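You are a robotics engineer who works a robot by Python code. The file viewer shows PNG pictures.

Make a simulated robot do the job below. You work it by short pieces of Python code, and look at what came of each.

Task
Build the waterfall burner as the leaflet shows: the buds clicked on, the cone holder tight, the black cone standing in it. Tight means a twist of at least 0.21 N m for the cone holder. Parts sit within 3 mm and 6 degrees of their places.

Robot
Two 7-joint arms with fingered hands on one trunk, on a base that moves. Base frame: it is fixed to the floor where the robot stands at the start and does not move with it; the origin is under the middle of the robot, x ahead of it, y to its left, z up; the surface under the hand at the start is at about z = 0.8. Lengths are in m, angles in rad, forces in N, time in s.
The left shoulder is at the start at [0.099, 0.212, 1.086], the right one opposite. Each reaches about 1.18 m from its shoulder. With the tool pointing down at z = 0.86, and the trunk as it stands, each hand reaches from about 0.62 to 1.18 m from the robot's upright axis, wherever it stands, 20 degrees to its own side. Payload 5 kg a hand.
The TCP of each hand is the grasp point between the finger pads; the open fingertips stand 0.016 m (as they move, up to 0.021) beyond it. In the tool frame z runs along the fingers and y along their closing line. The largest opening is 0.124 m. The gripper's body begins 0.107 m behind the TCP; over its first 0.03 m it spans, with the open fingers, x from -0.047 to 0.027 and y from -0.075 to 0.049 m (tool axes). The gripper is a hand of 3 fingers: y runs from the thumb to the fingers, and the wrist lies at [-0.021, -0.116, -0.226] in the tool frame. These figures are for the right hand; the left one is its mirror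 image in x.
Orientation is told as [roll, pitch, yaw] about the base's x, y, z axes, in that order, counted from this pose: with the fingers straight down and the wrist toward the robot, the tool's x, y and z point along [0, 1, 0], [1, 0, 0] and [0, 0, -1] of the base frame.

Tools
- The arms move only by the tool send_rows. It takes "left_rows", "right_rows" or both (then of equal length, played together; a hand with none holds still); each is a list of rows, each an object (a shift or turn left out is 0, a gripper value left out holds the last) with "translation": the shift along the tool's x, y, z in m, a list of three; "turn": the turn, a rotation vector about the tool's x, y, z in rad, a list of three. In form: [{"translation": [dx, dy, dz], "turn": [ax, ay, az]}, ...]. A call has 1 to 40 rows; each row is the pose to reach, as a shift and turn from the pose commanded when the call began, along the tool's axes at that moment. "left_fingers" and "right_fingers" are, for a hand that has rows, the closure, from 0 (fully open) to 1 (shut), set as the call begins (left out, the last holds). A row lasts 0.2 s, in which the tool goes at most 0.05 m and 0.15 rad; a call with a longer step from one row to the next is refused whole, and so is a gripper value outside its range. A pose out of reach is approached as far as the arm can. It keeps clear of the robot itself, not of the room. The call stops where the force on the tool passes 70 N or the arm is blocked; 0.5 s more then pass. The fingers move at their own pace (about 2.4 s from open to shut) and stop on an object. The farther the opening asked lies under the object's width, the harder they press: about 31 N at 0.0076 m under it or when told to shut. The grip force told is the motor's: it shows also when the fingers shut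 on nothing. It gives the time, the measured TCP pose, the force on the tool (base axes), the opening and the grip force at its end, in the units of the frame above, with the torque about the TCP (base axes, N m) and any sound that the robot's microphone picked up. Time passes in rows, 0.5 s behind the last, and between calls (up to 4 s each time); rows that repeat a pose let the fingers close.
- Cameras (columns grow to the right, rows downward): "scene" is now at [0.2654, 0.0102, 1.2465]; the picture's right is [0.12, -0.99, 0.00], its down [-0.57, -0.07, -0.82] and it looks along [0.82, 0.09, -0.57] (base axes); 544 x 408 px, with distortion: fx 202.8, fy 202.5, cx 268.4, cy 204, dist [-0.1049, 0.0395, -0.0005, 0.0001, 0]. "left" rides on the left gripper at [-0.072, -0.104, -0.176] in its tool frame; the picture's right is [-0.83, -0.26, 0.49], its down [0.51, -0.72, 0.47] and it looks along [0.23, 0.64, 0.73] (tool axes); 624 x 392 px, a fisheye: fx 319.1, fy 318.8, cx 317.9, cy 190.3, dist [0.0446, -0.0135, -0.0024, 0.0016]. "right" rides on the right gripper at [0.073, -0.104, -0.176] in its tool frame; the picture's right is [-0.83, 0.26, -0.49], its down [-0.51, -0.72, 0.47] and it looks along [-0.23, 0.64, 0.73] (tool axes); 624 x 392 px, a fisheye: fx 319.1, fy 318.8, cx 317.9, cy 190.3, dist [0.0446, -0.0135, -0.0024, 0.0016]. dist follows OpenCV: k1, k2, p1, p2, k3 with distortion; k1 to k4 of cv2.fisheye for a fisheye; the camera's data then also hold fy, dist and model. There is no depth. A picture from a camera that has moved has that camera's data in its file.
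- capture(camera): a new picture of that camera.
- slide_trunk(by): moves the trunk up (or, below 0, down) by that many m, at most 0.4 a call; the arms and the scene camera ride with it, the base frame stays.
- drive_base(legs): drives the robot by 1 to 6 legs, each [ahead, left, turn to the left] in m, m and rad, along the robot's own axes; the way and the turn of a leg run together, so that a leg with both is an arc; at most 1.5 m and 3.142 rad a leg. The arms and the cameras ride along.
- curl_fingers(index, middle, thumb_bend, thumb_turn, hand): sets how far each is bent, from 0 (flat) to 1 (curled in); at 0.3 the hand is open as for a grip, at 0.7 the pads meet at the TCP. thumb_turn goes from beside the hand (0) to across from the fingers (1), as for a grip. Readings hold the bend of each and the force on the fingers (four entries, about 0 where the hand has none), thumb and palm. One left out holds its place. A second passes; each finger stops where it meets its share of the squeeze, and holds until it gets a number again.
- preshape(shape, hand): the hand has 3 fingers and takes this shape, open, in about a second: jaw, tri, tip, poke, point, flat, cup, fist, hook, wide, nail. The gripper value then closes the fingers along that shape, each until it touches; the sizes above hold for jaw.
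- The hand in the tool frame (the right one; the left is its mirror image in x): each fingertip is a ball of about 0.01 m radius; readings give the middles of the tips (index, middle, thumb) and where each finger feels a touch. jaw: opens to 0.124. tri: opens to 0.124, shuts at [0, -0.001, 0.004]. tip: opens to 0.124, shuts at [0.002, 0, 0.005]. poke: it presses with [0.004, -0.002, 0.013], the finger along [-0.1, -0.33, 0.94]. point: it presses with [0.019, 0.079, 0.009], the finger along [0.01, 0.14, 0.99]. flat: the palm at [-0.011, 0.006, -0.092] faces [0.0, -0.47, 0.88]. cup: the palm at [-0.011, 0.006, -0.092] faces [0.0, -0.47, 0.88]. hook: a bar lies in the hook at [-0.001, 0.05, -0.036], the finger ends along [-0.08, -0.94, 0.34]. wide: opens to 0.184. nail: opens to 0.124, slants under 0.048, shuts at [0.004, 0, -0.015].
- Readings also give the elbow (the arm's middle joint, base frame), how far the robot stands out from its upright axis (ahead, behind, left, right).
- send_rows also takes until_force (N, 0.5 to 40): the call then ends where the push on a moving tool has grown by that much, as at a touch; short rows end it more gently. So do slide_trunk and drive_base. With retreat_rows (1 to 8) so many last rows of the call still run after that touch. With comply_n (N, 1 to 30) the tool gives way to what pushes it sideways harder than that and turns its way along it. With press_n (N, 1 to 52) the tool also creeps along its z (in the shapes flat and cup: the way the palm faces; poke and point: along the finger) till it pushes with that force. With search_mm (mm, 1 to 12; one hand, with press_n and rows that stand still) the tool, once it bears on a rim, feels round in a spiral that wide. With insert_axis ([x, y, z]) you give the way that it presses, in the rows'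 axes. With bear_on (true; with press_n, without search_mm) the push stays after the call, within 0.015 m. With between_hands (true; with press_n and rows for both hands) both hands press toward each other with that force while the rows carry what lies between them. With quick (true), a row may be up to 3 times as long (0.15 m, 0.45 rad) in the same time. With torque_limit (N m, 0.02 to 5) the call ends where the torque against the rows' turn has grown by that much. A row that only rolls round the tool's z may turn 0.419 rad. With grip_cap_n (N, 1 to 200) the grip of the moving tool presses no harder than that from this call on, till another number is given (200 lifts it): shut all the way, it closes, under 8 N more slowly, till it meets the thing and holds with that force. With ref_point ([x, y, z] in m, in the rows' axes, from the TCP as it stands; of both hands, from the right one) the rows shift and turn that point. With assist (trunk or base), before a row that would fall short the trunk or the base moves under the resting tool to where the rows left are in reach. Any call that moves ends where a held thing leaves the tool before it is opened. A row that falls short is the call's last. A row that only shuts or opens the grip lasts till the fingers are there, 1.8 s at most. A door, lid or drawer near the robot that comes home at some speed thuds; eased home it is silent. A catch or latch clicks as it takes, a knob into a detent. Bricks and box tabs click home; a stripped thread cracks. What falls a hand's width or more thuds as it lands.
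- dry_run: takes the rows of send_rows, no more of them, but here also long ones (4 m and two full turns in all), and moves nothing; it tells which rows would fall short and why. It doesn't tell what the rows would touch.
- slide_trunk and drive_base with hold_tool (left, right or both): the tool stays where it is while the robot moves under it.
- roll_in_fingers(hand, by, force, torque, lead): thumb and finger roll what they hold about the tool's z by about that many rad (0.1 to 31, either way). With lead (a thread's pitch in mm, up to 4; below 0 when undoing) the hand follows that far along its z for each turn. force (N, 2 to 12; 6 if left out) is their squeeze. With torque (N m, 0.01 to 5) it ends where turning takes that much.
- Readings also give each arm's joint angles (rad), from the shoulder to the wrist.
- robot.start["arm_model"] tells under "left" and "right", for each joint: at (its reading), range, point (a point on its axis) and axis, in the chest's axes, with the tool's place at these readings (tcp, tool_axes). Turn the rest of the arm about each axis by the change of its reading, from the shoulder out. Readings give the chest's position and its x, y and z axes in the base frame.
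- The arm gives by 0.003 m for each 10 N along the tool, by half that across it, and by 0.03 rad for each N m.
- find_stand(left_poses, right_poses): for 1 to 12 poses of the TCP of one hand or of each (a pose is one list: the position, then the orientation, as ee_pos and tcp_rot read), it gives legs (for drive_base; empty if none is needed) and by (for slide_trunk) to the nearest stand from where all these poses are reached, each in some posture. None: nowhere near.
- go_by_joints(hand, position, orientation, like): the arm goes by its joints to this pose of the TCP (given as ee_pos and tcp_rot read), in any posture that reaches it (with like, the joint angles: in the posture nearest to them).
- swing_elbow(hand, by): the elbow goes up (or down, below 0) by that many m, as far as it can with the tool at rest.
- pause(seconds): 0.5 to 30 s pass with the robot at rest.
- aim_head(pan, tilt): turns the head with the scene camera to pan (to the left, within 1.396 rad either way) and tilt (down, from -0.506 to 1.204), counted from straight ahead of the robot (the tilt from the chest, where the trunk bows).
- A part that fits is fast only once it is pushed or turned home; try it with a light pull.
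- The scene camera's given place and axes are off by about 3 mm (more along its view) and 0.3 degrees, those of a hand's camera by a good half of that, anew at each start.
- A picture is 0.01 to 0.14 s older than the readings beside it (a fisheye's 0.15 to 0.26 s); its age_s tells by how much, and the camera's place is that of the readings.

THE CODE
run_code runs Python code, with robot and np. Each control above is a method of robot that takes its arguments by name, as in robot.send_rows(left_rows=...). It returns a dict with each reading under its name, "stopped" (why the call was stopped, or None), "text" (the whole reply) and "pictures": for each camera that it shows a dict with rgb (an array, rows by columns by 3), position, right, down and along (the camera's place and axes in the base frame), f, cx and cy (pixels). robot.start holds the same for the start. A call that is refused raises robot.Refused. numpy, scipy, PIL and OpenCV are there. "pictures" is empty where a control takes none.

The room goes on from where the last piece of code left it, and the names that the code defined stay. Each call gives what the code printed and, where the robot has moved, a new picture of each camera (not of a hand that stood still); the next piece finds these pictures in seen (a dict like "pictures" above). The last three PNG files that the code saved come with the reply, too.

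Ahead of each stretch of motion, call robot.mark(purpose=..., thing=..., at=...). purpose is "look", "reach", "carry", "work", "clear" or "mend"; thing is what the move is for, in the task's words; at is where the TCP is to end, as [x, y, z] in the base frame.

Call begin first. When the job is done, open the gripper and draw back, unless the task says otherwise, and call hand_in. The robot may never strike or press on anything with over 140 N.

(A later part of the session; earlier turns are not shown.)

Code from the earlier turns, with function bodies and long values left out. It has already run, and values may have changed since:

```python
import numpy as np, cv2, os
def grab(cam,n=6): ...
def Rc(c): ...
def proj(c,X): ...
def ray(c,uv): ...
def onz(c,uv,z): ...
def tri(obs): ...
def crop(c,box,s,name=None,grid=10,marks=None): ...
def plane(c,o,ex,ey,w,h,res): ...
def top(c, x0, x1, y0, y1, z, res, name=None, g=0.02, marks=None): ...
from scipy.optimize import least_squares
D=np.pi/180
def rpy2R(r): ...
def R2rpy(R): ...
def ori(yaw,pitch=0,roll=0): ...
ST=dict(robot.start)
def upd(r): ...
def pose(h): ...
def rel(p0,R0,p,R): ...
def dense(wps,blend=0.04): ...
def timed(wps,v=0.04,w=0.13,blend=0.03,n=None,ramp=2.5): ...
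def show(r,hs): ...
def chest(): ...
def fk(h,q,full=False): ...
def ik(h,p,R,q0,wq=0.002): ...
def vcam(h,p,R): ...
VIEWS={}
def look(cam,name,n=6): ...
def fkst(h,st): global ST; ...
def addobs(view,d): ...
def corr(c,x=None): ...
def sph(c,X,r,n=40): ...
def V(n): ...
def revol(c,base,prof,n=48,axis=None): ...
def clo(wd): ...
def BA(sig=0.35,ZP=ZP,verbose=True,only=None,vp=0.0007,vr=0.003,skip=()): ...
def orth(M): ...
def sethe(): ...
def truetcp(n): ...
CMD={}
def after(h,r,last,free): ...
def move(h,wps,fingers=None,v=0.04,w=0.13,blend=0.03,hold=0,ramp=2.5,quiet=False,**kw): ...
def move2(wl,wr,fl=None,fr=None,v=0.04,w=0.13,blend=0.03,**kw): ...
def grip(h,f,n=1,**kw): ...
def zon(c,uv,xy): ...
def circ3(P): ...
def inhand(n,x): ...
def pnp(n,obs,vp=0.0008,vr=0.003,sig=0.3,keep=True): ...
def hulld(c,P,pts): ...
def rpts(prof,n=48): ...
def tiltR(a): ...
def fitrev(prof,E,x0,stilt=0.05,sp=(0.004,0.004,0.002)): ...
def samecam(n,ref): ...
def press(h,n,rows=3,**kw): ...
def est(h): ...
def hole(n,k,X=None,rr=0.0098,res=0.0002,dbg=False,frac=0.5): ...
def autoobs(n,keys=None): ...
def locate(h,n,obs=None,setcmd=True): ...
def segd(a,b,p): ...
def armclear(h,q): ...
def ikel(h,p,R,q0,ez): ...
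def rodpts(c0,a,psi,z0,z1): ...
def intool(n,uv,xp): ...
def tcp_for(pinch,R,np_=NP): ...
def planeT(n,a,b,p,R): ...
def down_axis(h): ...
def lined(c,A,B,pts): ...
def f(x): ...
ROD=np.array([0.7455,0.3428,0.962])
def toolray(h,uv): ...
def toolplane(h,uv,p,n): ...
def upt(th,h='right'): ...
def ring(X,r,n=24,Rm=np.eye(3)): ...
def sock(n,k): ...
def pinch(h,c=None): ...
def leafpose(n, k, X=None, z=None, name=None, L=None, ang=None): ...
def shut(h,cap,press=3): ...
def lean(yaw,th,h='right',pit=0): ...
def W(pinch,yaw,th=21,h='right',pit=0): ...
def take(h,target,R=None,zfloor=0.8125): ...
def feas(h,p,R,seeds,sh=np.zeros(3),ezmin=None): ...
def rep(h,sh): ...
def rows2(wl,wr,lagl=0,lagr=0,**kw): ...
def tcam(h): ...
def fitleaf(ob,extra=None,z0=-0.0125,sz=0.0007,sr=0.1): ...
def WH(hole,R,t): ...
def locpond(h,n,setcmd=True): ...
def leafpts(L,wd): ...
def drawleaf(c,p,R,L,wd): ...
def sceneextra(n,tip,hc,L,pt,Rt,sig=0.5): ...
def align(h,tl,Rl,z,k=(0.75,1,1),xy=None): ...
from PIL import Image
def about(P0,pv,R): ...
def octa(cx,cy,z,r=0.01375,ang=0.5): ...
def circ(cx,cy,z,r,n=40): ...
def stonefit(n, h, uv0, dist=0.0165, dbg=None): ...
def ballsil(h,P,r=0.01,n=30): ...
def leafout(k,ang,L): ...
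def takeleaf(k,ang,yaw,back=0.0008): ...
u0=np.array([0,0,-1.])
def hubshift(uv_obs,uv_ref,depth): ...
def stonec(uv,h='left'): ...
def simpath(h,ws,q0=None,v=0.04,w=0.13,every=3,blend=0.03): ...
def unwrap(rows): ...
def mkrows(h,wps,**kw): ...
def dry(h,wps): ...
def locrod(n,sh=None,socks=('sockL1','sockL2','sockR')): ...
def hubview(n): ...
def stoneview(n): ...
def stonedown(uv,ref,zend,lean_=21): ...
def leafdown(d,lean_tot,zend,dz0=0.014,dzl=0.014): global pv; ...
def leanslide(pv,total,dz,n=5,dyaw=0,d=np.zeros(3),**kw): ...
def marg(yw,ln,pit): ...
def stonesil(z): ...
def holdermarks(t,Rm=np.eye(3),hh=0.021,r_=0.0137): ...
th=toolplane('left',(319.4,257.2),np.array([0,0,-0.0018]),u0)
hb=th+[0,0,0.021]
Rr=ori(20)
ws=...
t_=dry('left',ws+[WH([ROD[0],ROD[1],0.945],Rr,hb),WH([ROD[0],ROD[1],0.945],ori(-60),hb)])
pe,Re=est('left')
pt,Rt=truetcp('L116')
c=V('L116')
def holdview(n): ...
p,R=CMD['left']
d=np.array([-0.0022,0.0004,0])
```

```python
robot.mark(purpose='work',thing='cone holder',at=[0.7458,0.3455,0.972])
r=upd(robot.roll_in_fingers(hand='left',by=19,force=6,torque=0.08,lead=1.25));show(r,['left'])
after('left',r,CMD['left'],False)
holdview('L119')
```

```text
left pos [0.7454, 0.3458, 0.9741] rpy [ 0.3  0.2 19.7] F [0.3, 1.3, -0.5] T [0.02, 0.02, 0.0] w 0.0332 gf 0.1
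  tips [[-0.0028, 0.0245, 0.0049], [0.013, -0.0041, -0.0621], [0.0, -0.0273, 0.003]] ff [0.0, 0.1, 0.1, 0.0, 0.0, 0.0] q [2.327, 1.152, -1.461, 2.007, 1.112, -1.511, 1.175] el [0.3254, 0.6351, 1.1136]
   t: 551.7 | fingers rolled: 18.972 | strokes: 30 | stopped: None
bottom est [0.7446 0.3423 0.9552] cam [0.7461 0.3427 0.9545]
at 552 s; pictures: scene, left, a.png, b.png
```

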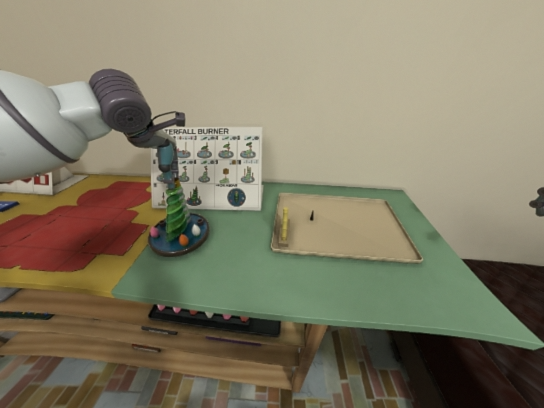

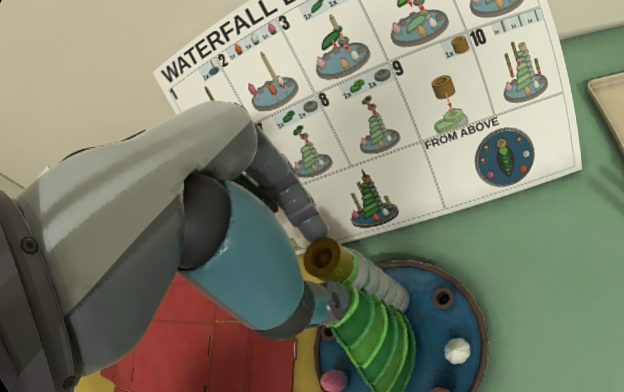

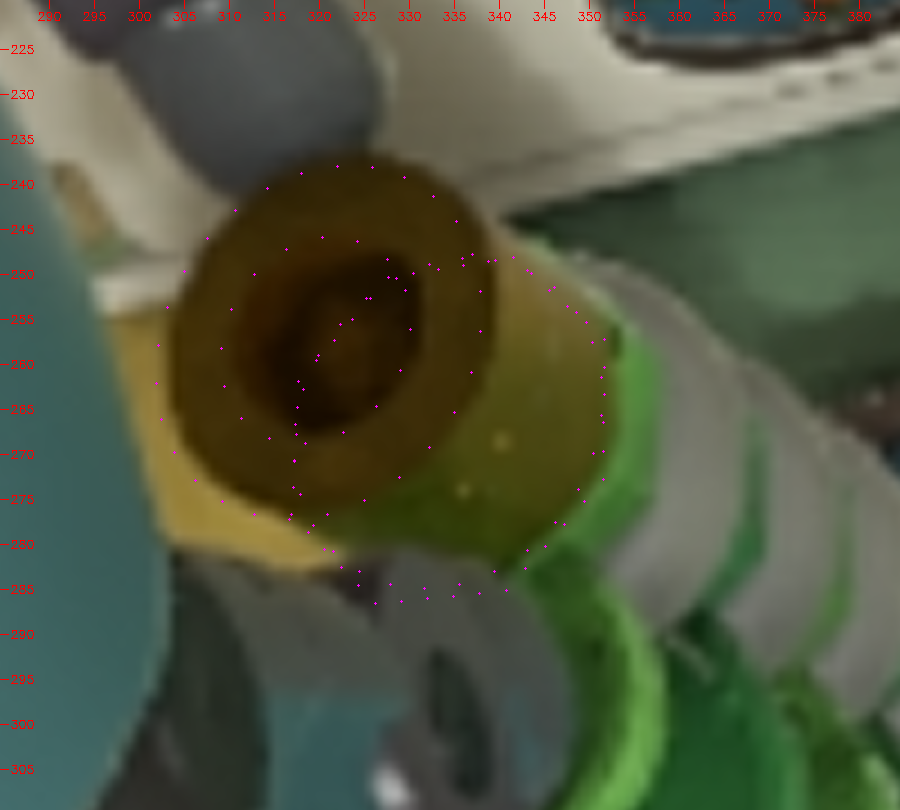

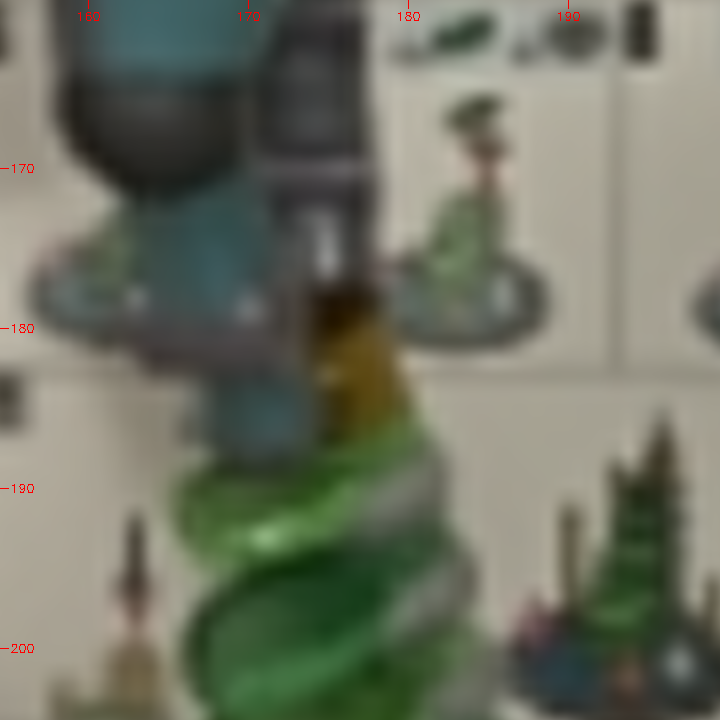

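```python
r=upd(robot.roll_in_fingers(hand='left',by=6,force=8,torque=0.1,lead=1.0));show(r,['left'])
after('left',r,CMD['left'],False)
holdview('L120')
```

```text
left pos [0.7469, 0.3449, 0.9724] rpy [ 0.3  0.2 19.7] F [0.0, 0.6, -0.7] T [0.0, -0.01, 0.03] w 0.018 gf 0.0
  tips [[-0.0116, 0.0241, 0.0056], [0.0117, -0.0027, -0.0619], [0.0104, -0.0224, 0.0037]] ff [0.0, 0.1, 0.1, 0.0, 0.0, 0.0] q [2.327, 1.152, -1.461, 2.007, 1.112, -1.511, 1.175] el [0.3254, 0.6351, 1.1136]
   t: 561.0 | left_mean force: [0.33, 0.63, 0.32] | right_mean force: [0.08, 0.1, -0.05] | fingers rolled: 2.042 | strokes: 3 | stopped: the twist at the wrist rose to the torque asked for | stopped: the twist at the wrist rose to the torque asked for
bottom est [0.7454 0.3418 0.9544] cam [0.746  0.3427 0.9541]
at 561 s; pictures: scene, left, a.png, b.png
```

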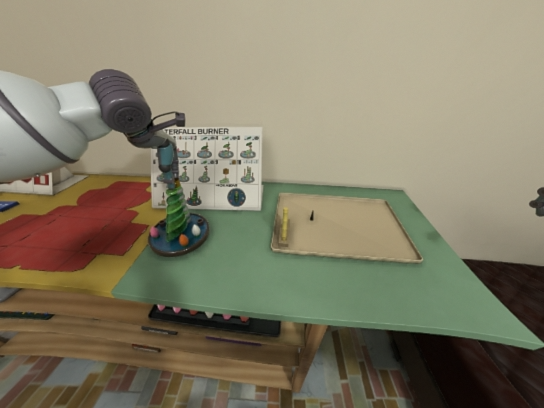

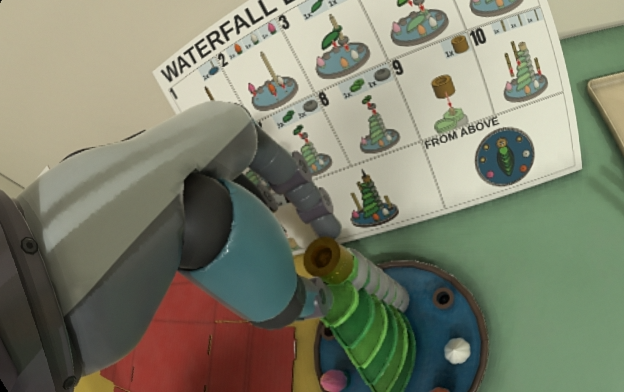

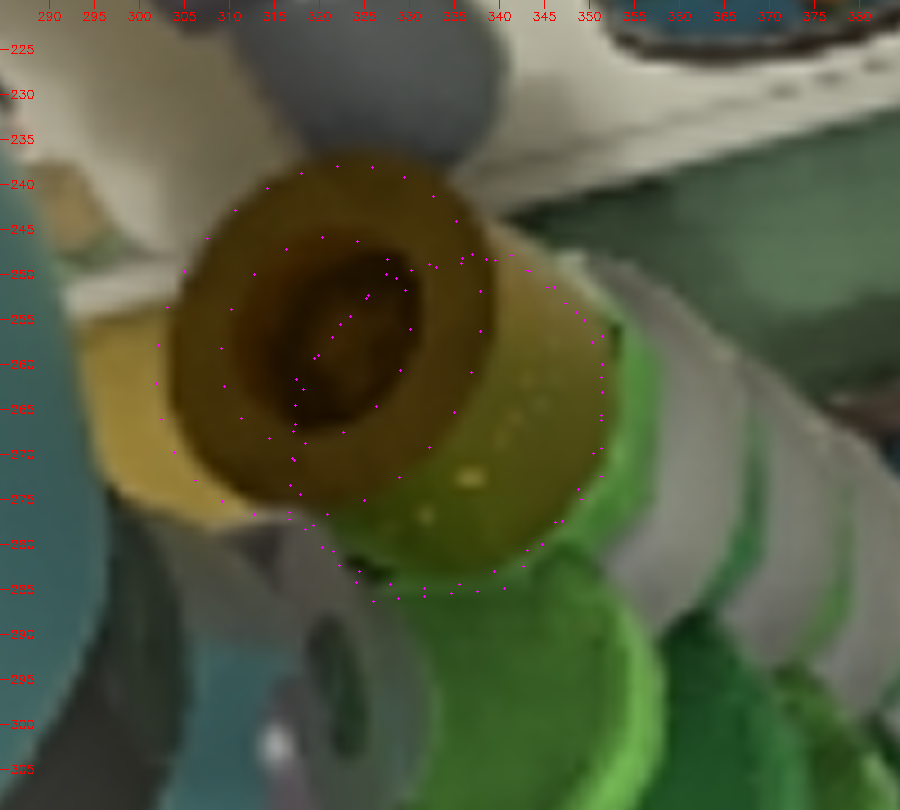

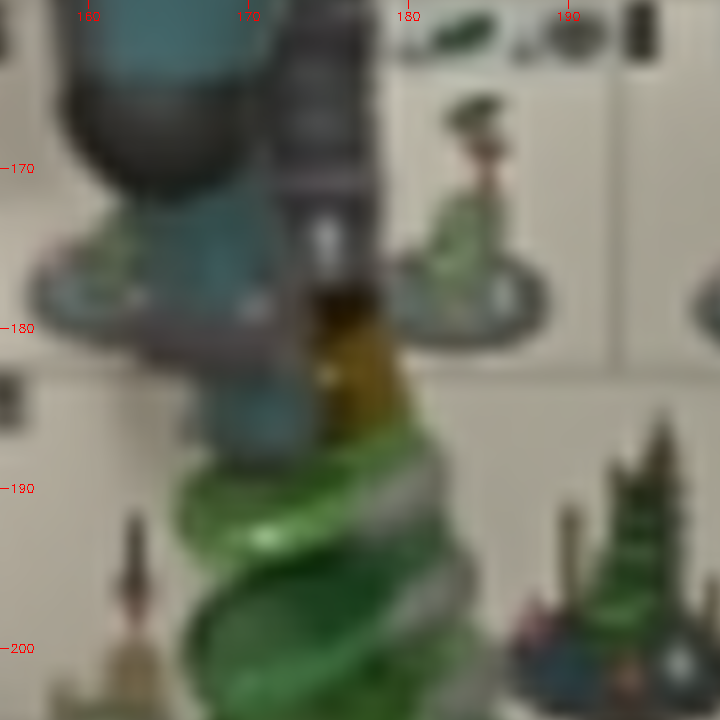

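```python
look('left','L121',8); look('scene','S23',8); VIEWS['S23']['dx']=np.zeros(6)
crop(V('L121'),(0,0,624,392),2,'a.png',grid=50)
crop(V('S23'),(110,130,330,300),5,'b.png',grid=20)
```

```text
at 561 s; pictures: a.png, b.png
```

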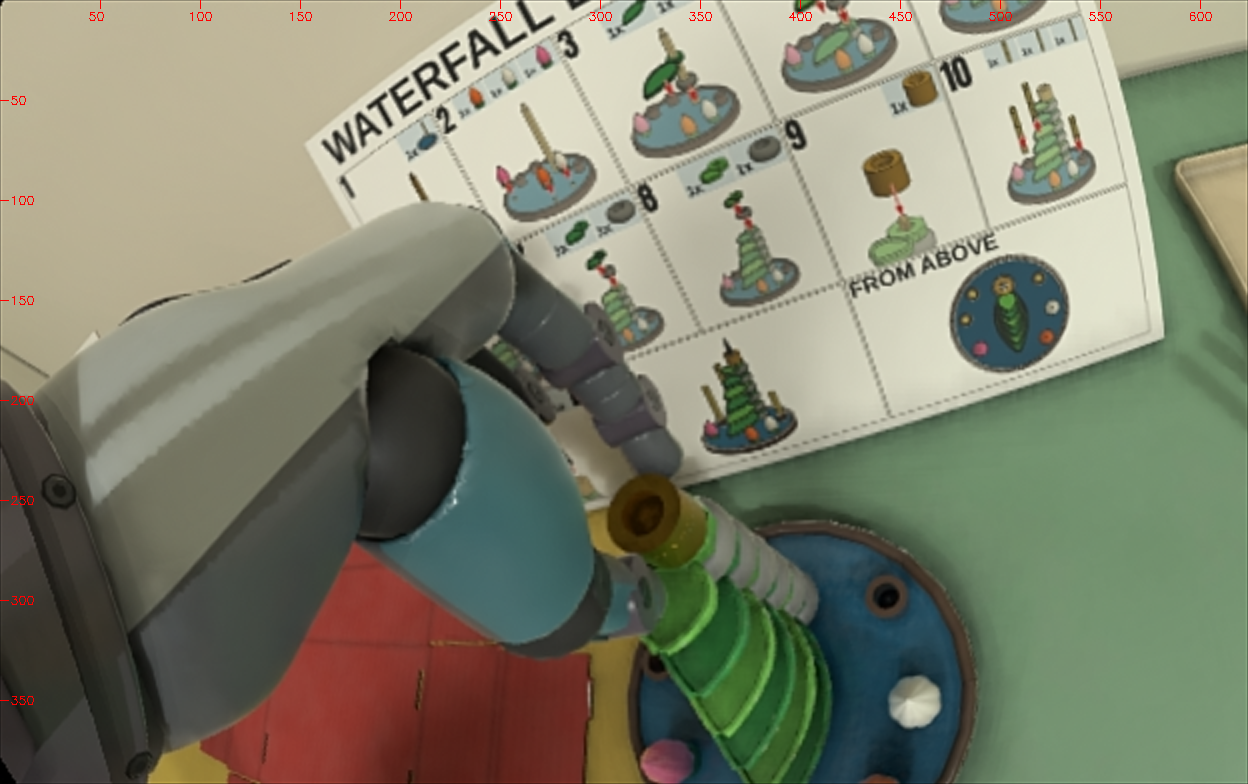

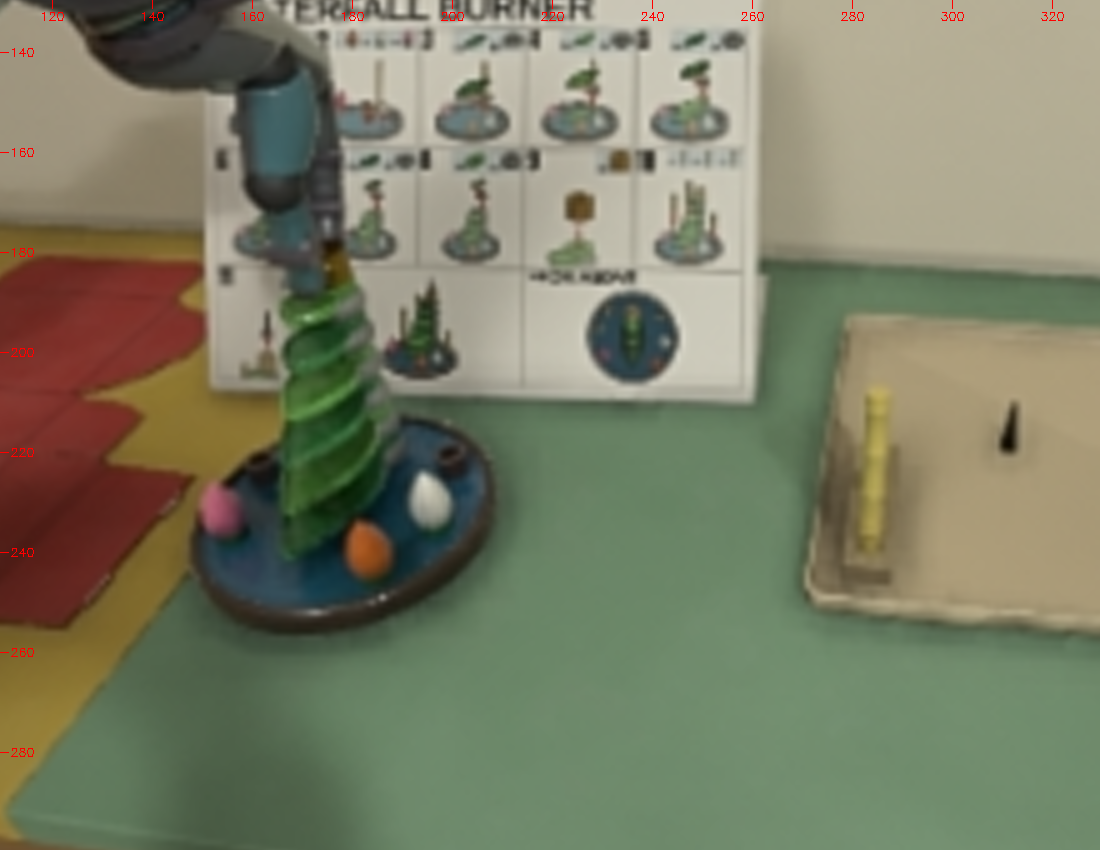

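```python
robot.mark(purpose='work',thing='cone holder',at=[0.746,0.345,0.973])
r=upd(robot.roll_in_fingers(hand='left',by=0.3,force=12,torque=0.28))
show(r,['left'])
look('left','L122',8); look('scene','S24',8); VIEWS['S24']['dx']=np.zeros(6)
a=crop(V('L121'),(290,210,510,392),3,grid=50);b=crop(V('L122'),(290,210,510,392),3,grid=50)
Image.fromarray(np.hstack([a,b])).save('a.png')
a=crop(V('S23'),(140,160,220,265),7,grid=20);b=crop(V('S24'),(140,160,220,265),7,grid=20)
Image.fromarray(np.hstack([a,b])).save('b.png')
```

```text
left pos [0.7468, 0.3449, 0.9724] rpy [ 0.3  0.2 19.7] F [0.2, 0.2, -0.3] T [0.0, 0.04, -0.02] w 0.0274 gf 0.0
  tips [[-0.0031, 0.0258, 0.0065], [0.0133, -0.0038, -0.0606], [0.0019, -0.0259, 0.0039]] ff [0.1, 0.0, 0.1, 0.0, 0.0, 0.0] q [2.327, 1.152, -1.461, 2.007, 1.112, -1.511, 1.175] el [0.3254, 0.6351, 1.1136]
   t: 568.1 | left_mean force: [-0.19, 0.74, -0.1] | right_mean force: [-0.03, 0.06, -0.07] | fingers rolled: 0.279 | strokes: 2 | stopped: None
at 568 s; pictures: scene, a.png, b.png
```

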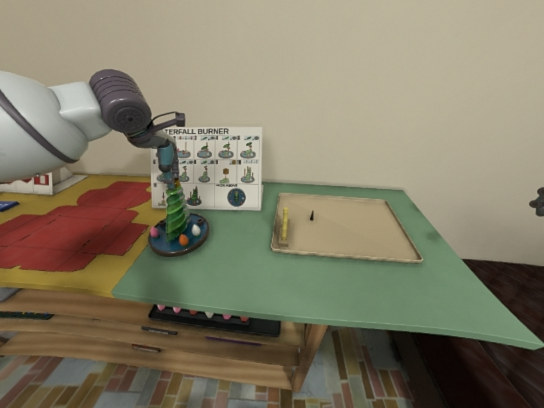

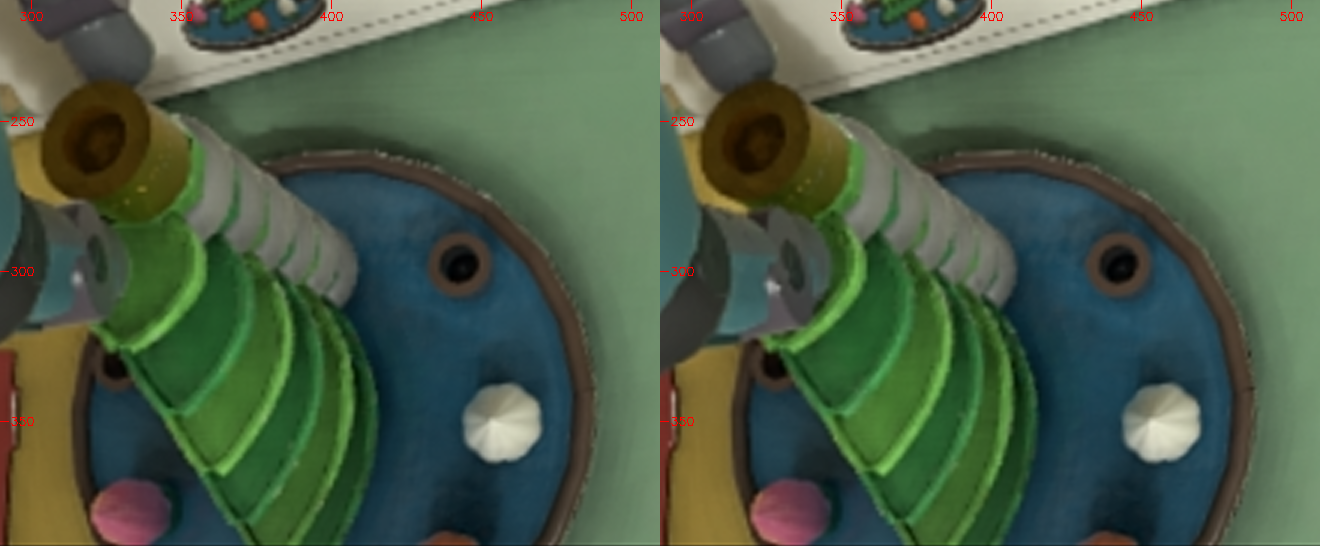

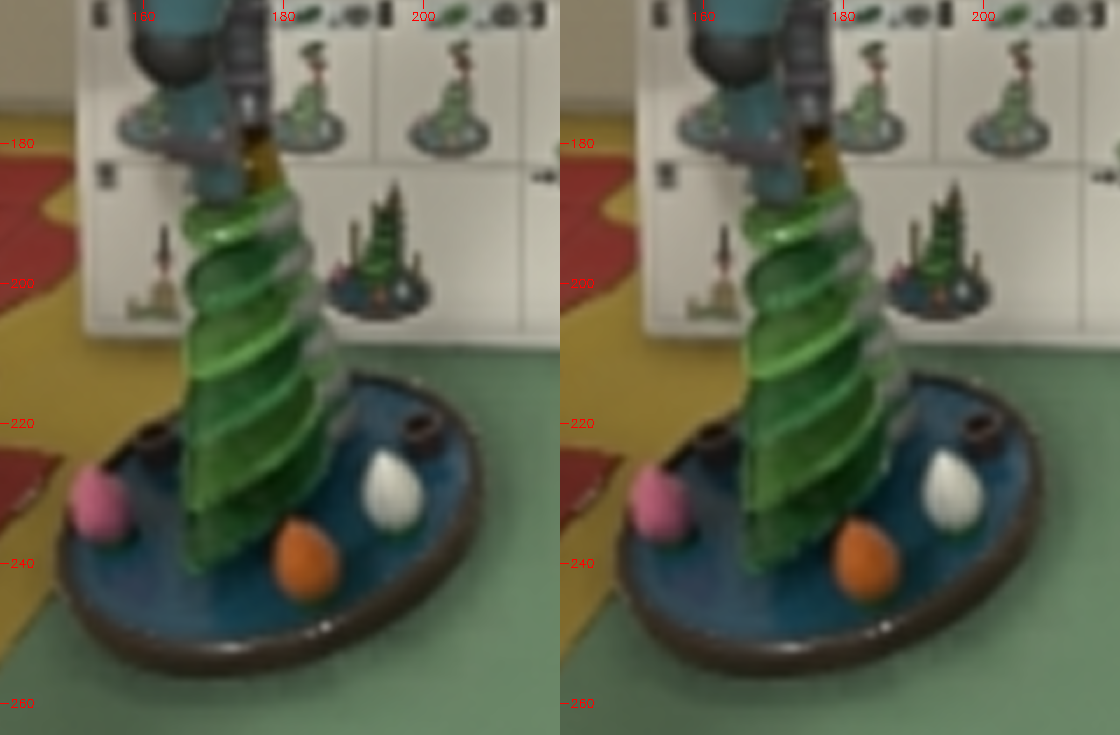

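```python
def en(im):
    im=im.astype(float);return np.clip(255*(im/140)**0.8,0,255).astype(np.uint8)
a=crop(V('L121'),(295,228,365,295),10,grid=10);b=crop(V('L122'),(295,228,365,295),10,grid=10)
Image.fromarray(np.hstack([en(a),en(b)])).save('a.png')
print(th,hb)
# top face centre in tool frame
for uv in [(321.5,256.7)]:
    for z in(-0.004,-0.002,0.0):
        print(z,toolplane('left',np.array(uv),np.array([0,0,z]),np.array([0,0,1.])).round(4))
print(est('left'))
```

```text
[-0.00241085 -0.00157303 -0.0018    ] [-0.00241085 -0.00157303  0.0192    ]
-0.004 [-0.0048 -0.0033 -0.004 ]
-0.002 [-0.004  -0.0021 -0.002 ]
0.0 [-0.0032 -0.0009  0.    ]
(array([0.7460613 , 0.34456989, 0.97359096]), array([[-0.33691655,  0.9415247 , -0.00429775],
       [ 0.94151956,  0.33693341,  0.00409697],
       [ 0.00530546, -0.00266608, -0.99998237]]))
at 568 s; pictures: a.png
```

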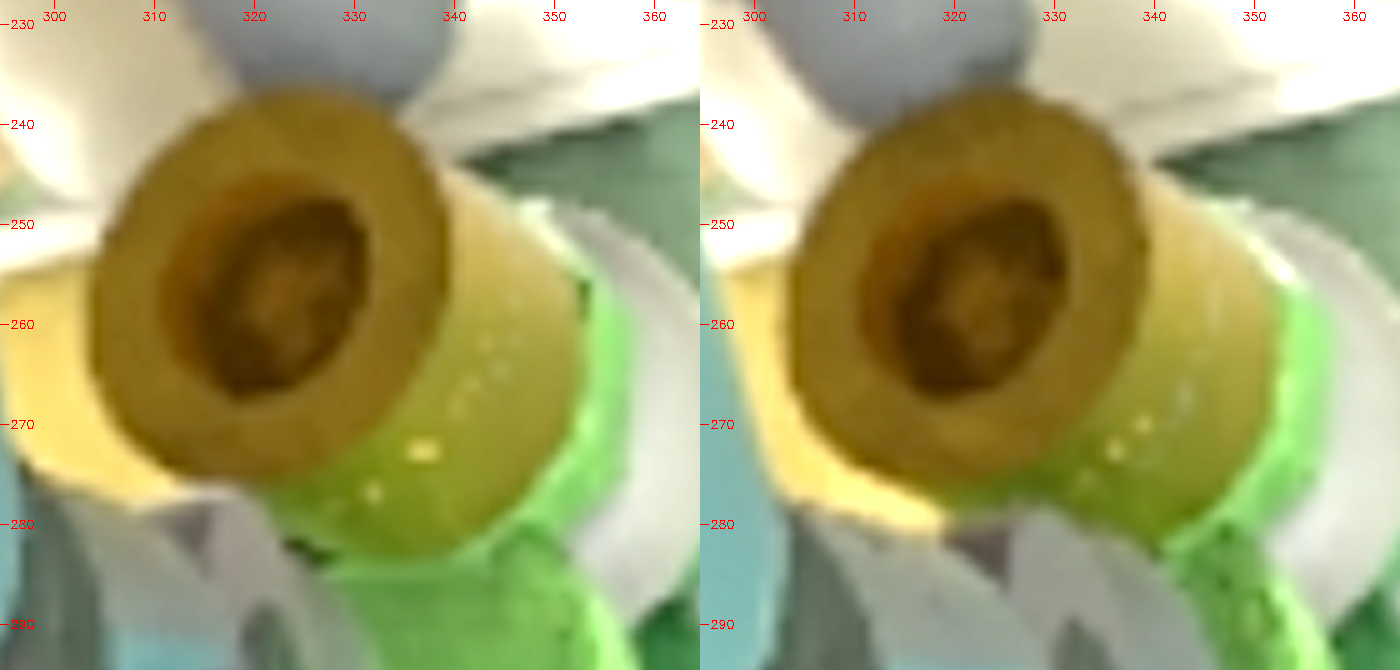

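```python
robot.mark(purpose='work',thing='cone holder',at=[0.746,0.343,0.973])
p,R=CMD['left']
r=move('left',[(p+R@np.array([-0.0018,-0.0006,0]),R)],fingers=1.0,v=0.002,ramp=1,hold=4,grip_cap_n=26)
print(r['text'][-400:])
rows=[{'translation':[0,0,0],'turn':[0,0,0.02*i]} for i in range(1,16)]+[{'translation':[0,0,0],'turn':[0,0,0.3]}]*2
r=upd(robot.send_rows(left_rows=rows,torque_limit=0.27,ref_point=[-0.001,0,0]))
after('left',r,CMD['left'],False);show(r,['left'])
look('left','L123',8); look('scene','S25',8); VIEWS['S25']['dx']=np.zeros(6)
a=crop(V('L122'),(290,210,510,392),3,grid=50);b=crop(V('L123'),(290,210,510,392),3,grid=50)
Image.fromarray(np.hstack([a,b])).save('a.png')
a=crop(V('S24'),(140,160,220,265),7,grid=20);b=crop(V('S25'),(140,160,220,265),7,grid=20)
Image.fromarray(np.hstack([a,b])).save('b.png')
```

```text
left pos [0.7469, 0.3445, 0.9727] rpy [ 0.3  0.3 19.7] F [0.1, 2.9, 1.3] T [0.0, 0.04, -0.04] w 0.0205 gf 26.1
  tips [[-0.0022, 0.0196, 0.0044], [0.0123, -0.0044, -0.0704], [0.002, -0.0205, 0.0025]] ff [24.2, 0.0, 0.1, 0.0, 23.4, 0.0] q [2.327, 1.15, -1.459, 2.005, 1.112, -1.513, 1.175] el [0.3242, 0.6325, 1.1166]
   t: 569.9 | left_mean force: [0.2, 2.43, 0.94] | left_touch: [[-0.0019, 0.0143, 0.0051], -, [-0.0009, -0.0128, 0.0049]] | right_mean force: [0.1, 0.11, -0.21] | left joints allow a turn about the tool's z of: [3.84, -2.094] | stopped: None
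   cmd [0.7462 0.3427 0.9736]
]
right_elbow: [0.0523, -0.6865, 1.0545]
left joints allow a turn about the tool's z of: [3.84, -2.094]
trunk travel left (down, up): [-0.273, 0.291]
robot x, y, heading: [0.0019, 0.0008, 0.003]
stands out: [0.803, 0.298, 0.718, 0.774]
chest position: [0.0823, -0.0009, 1.0969]
chest axes: [[0.8063, -0.0001, -0.5915], [-0.0001, 1.0, -0.0002], [0.5915, 0.0002, 0.8063]]
head pan, tilt: [0.115, 0.607]
left pos [0.7485, 0.3457, 0.973] rpy [0.1 0.3 3.1] F [-1.3, 5.5, 2.3] T [0.01, 0.03, 0.13] w 0.0201 gf 26.2
  tips [[-0.0022, 0.0196, 0.0044], [0.0121, -0.0031, -0.0718], [-0.0018, -0.0205, 0.0024]] ff [24.4, 0.0, 0.1, 0.0, 24.4, 0.0] q [2.295, 1.199, -1.422, 1.981, 1.215, -1.342, 0.859] el [0.3036, 0.6443, 1.1071]
   t: 573.4 | left_mean force: [-0.01, 4.3, 1.58] | left_touch: [[-0.0038, 0.0141, 0.0047], -, [-0.0019, -0.0136, 0.005]] | right_mean force: [0.28, -0.58, -0.05] | left joints allow a turn about the tool's z of: [3.491, -2.443] | stopped: None
at 573 s; pictures: scene, left, a.png, b.png
```

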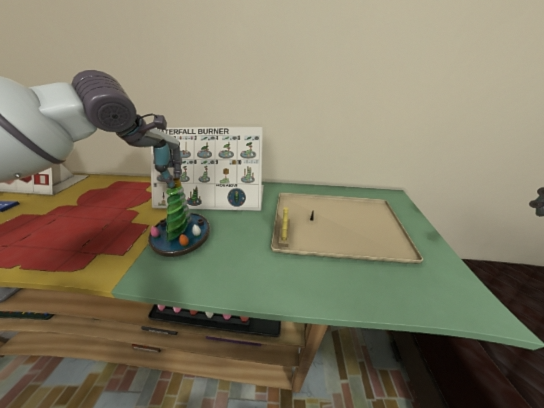

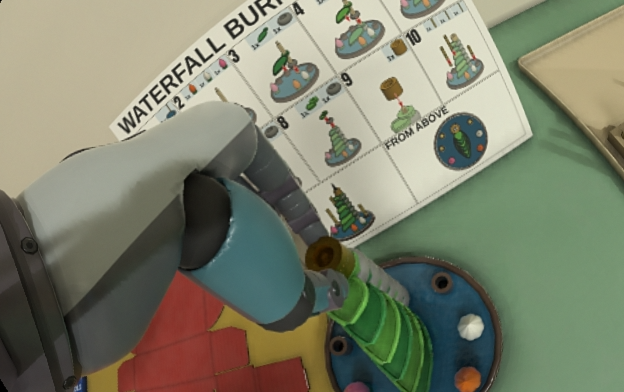

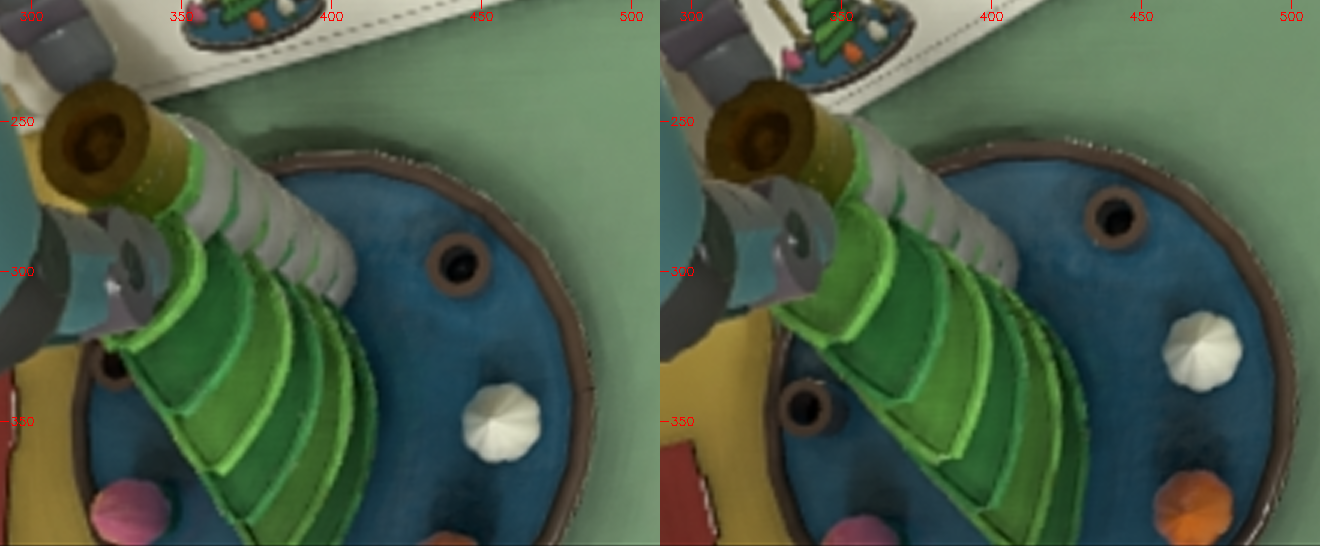

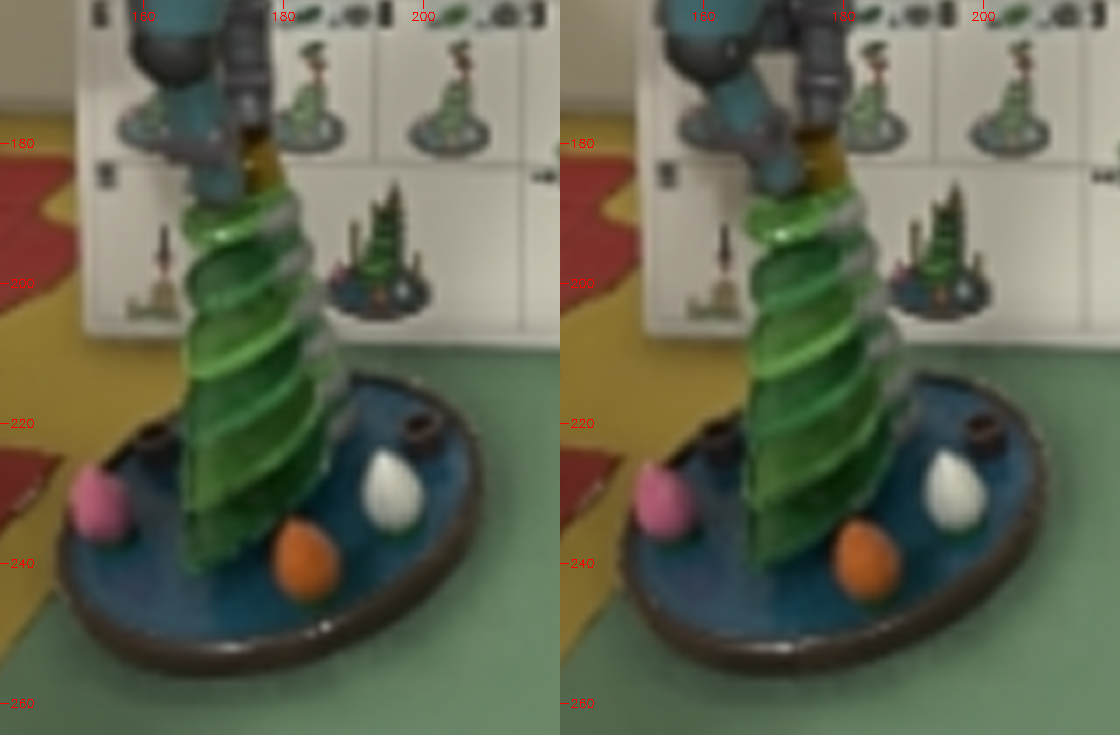

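```python
def tq(n=6):
    Ts=[];Fs=[]
    for i in range(n):
        r=upd(robot.pause(seconds=0.5));Ts.append(r['left_torque']);Fs.append(r['left_mean force'])
    print('T',np.mean(Ts,0).round(3),'sd',np.std(Ts,0).round(3),'F',np.mean(Fs,0).round(2),[t[2] for t in Ts]);return np.mean(Ts,0),np.mean(Fs,0)
tq(5)
a=crop(V('L122'),(295,228,365,295),10,grid=10);b=crop(V('L123'),(295,228,365,295),10,grid=10)
Image.fromarray(np.hstack([en(a),en(b)])).save('a.png')
def shift(n1,n2,uv,hw=6):
    A=VIEWS[n1]['rgb'].astype(np.float32);B=VIEWS[n2]['rgb'].astype(np.float32)
    def pat(I,u,v): return cv2.getRectSubPix(I,(2*hw+1,2*hw+1),(float(u),float(v)))
    P=pat(A,*uv)
    s=least_squares(lambda x:(pat(B,uv[0]+x[0],uv[1]+x[1])*x[2]-P).ravel(),[0.1,0.1,1],diff_step=None,x_scale=1,jac=lambda x:np.c_[(pat(B,uv[0]+x[0]+.2,uv[1]+x[1])-pat(B,uv[0]+x[0]-.2,uv[1]+x[1])).ravel()/.4*x[2],(pat(B,uv[0]+x[0],uv[1]+x[1]+.2)-pat(B,uv[0]+x[0],uv[1]+x[1]-.2)).ravel()/.4*x[2],pat(B,uv[0]+x[0],uv[1]+x[1]).ravel()])
    return s.x[:2]
PP={'pink':(154,231),'or':(183,239),'wh':(196,229),'sR':(200,221),'rim':(170,254),'leafl':(236,196),'tray':(273,247),'cone':(311,215)}
for k,uv in PP.items(): print(k,shift('S24','S25',uv).round(2))
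```

```text
T [0.026 0.03  0.138] sd [0.016 0.023 0.023] F [-0.57  4.29  1.65] [0.1, 0.13, 0.15, 0.17, 0.14]
pink [ 0.53 -0.25]
or [0.08 0.04]
wh [0.3  0.06]
sR [0.34 0.05]
rim [-1.23 -0.13]
leafl [0.14 0.02]
tray [0.04 0.02]
cone [0.11 0.06]
at 576 s; pictures: scene, a.png
```

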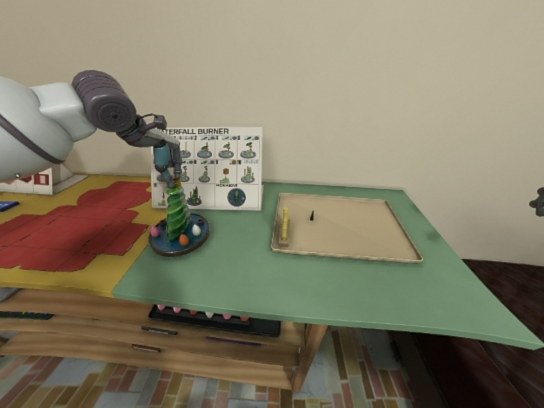

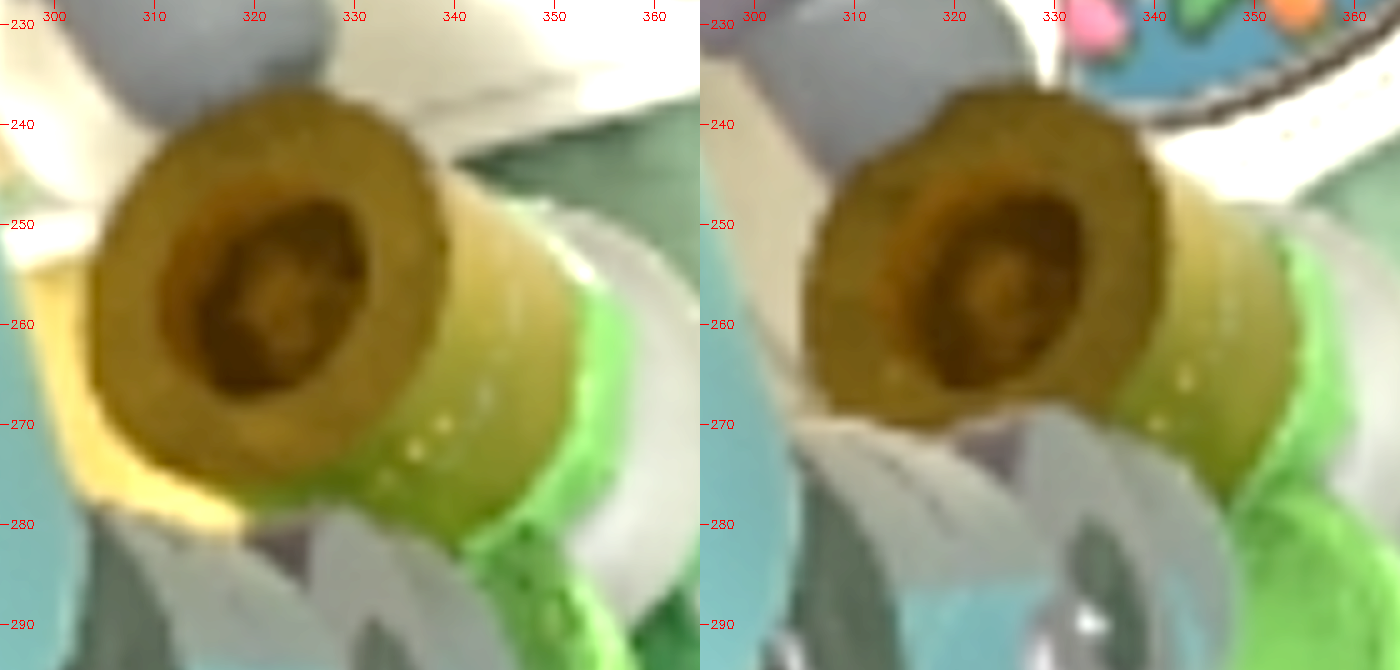

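```python
robot.mark(purpose='work',thing='cone holder',at=[0.747,0.345,0.972])
p,R=CMD['left'];d=R.T@np.array([-0.0002,0.0016,-0.0008])
rows=[{'translation':(d*min(1,i/3)).tolist(),'turn':[0,0,0.02*i]} for i in range(1,19)];rows+=[rows[-1]]*2
r=upd(robot.send_rows(left_rows=rows,torque_limit=0.15,ref_point=[-0.003,0,0]))
after('left',r,CMD['left'],False);show(r,['left'])
tq(4)
look('left','L124',8); look('scene','S26',8); VIEWS['S26']['dx']=np.zeros(6)
for k,uv in PP.items(): print(k,shift('S24','S26',uv).round(2))
a=crop(V('L123'),(290,210,510,392),3,grid=50);b=crop(V('L124'),(290,210,510,392),3,grid=50)
Image.fromarray(np.hstack([a,b])).save('a.png')
a=crop(V('S24'),(140,160,220,265),7,grid=20);b=crop(V('S26'),(140,160,220,265),7,grid=20)
Image.fromarray(np.hstack([a,b])).save('b.png')
```

```text
left pos [0.7478, 0.3466, 0.9736] rpy [ 0.1  0.2 -1.5] F [0.4, 1.7, 1.5] T [0.02, -0.03, 0.28] w 0.0202 gf 26.3
  tips [[-0.0022, 0.0196, 0.0044], [0.0121, -0.0031, -0.0718], [-0.0024, -0.0198, 0.0032]] ff [26.1, 0.1, 0.0, 0.0, 24.7, 0.0] q [2.283, 1.211, -1.412, 1.972, 1.25, -1.3, 0.764] el [0.2974, 0.6466, 1.1064]
   t: 578.2 | left_touch: [[-0.0033, 0.0136, 0.0048], -, [-0.0016, -0.0129, 0.004]] | left joints allow a turn about the tool's z of: [3.491, -2.443] | stopped in row 6 (left hand): the torque grew by the amount asked; the commanded pose is now the measured one | stopped: stopped in row 6 (left hand): the torque grew by the amount asked; the commanded pose is now the measured one
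T [-0.02  -0.018  0.06 ] sd [0.031 0.034 0.137] F [-2.49 -0.67  2.99] [0.29, 0.03, -0.06, -0.02]
pink [ 5.69 -2.34]
or [3.53 4.8 ]
wh [-3.34  2.46]
sR [0.62 0.63]
rim [-13.97   8.59]
leafl [0.01 0.13]
tray [-0.06 -0.01]
cone [-0.02  0.05]
at 581 s; pictures: scene, left, a.png, b.png
```

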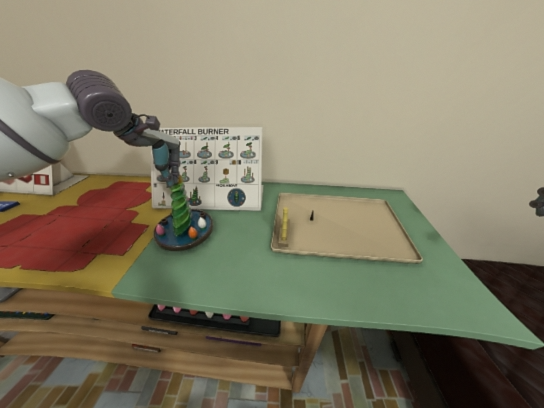

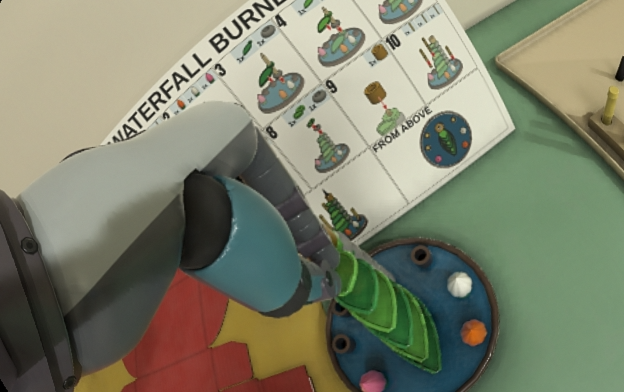

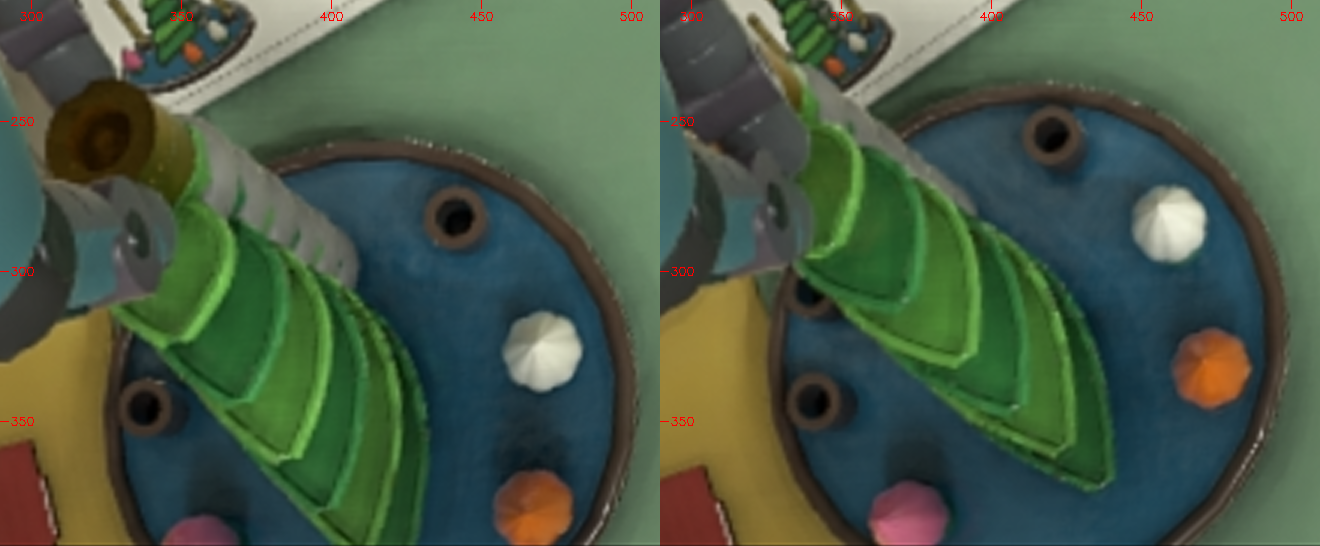

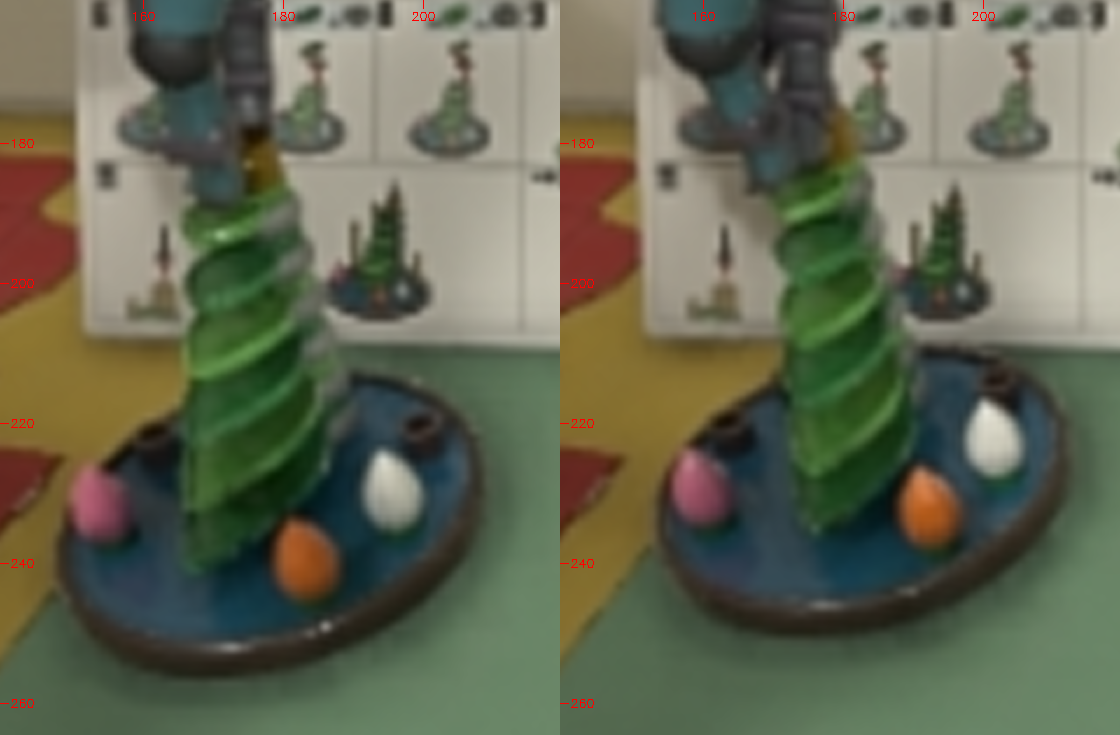

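```python
print(ST['text'])
look('right','R43',6)
crop(V('L124'),(270,180,520,392),5,'a.png',grid=20)
crop(V('S26'),(135,150,235,265),9,'b.png',grid=10)
crop(V('R43'),(0,0,624,392),2,'c.png',grid=50)
```

```text
t: 580.6
left_ee_pos: [0.7467, 0.3455, 0.9759]
left_tcp_rot: [0.004, 0.0, -0.038]
left_force: [-3.5, 0.1, 6.4]
left_mean force: [-5.37, -1.24, 5.61]
left_torque: [-0.05, -0.03, -0.02]
left_grip_width: 0.002
left_grasp_force: 0.0
left_shape: tip
left_bend: [0.73, 0.95, 0.67, 1.0]
left_finger forces: [0.0, 0.0, 0.0, 0.0, 0.1, 0.0]
left_fingertips: [[-0.0047, -0.0018, 0.002], [0.0131, -0.0038, -0.0621], [0.0014, -0.0139, 0.0027]]
left_joint angles: [2.285, 1.211, -1.408, 1.972, 1.257, -1.299, 0.752]
left_elbow: [0.2989, 0.6476, 1.1053]
right_ee_pos: [0.6594, -0.5817, 0.96]
right_tcp_rot: [0.001, -0.352, 0.261]
right_force: [-0.4, -0.1, 1.3]
right_mean force: [0.03, 0.1, 0.08]
right_torque: [-0.03, 0.03, 0.0]
right_grip_width: 0.0415
right_grasp_force: 0.1
right_shape: nail
right_bend: [0.66, 0.93, 0.49, 1.0]
right_finger forces: [0.0, 0.0, 0.0, 0.0, 0.0, 0.0]
right_fingertips: [[0.0037, 0.0313, -0.014], [-0.0127, -0.0053, -0.0571], [0.0031, -0.0317, -0.0164]]
right_joint angles: [2.602, 1.761, -1.801, 1.925, 1.665, -0.756, -0.127]
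right_elbow: [0.0526, -0.6895, 1.0541]
trunk travel left (down, up): [-0.273, 0.291]
robot x, y, heading: [0.002, 0.0008, 0.003]
stands out: [0.8, 0.298, 0.731, 0.775]
chest position: [0.0828, -0.0004, 1.097]
chest axes: [[0.8067, 0.0001, -0.591], [0.0002, 1.0, 0.0004], [0.591, -0.0004, 0.8067]]
head pan, tilt: [0.115, 0.607]
at 581 s; pictures: a.png, b.png, c.png
```

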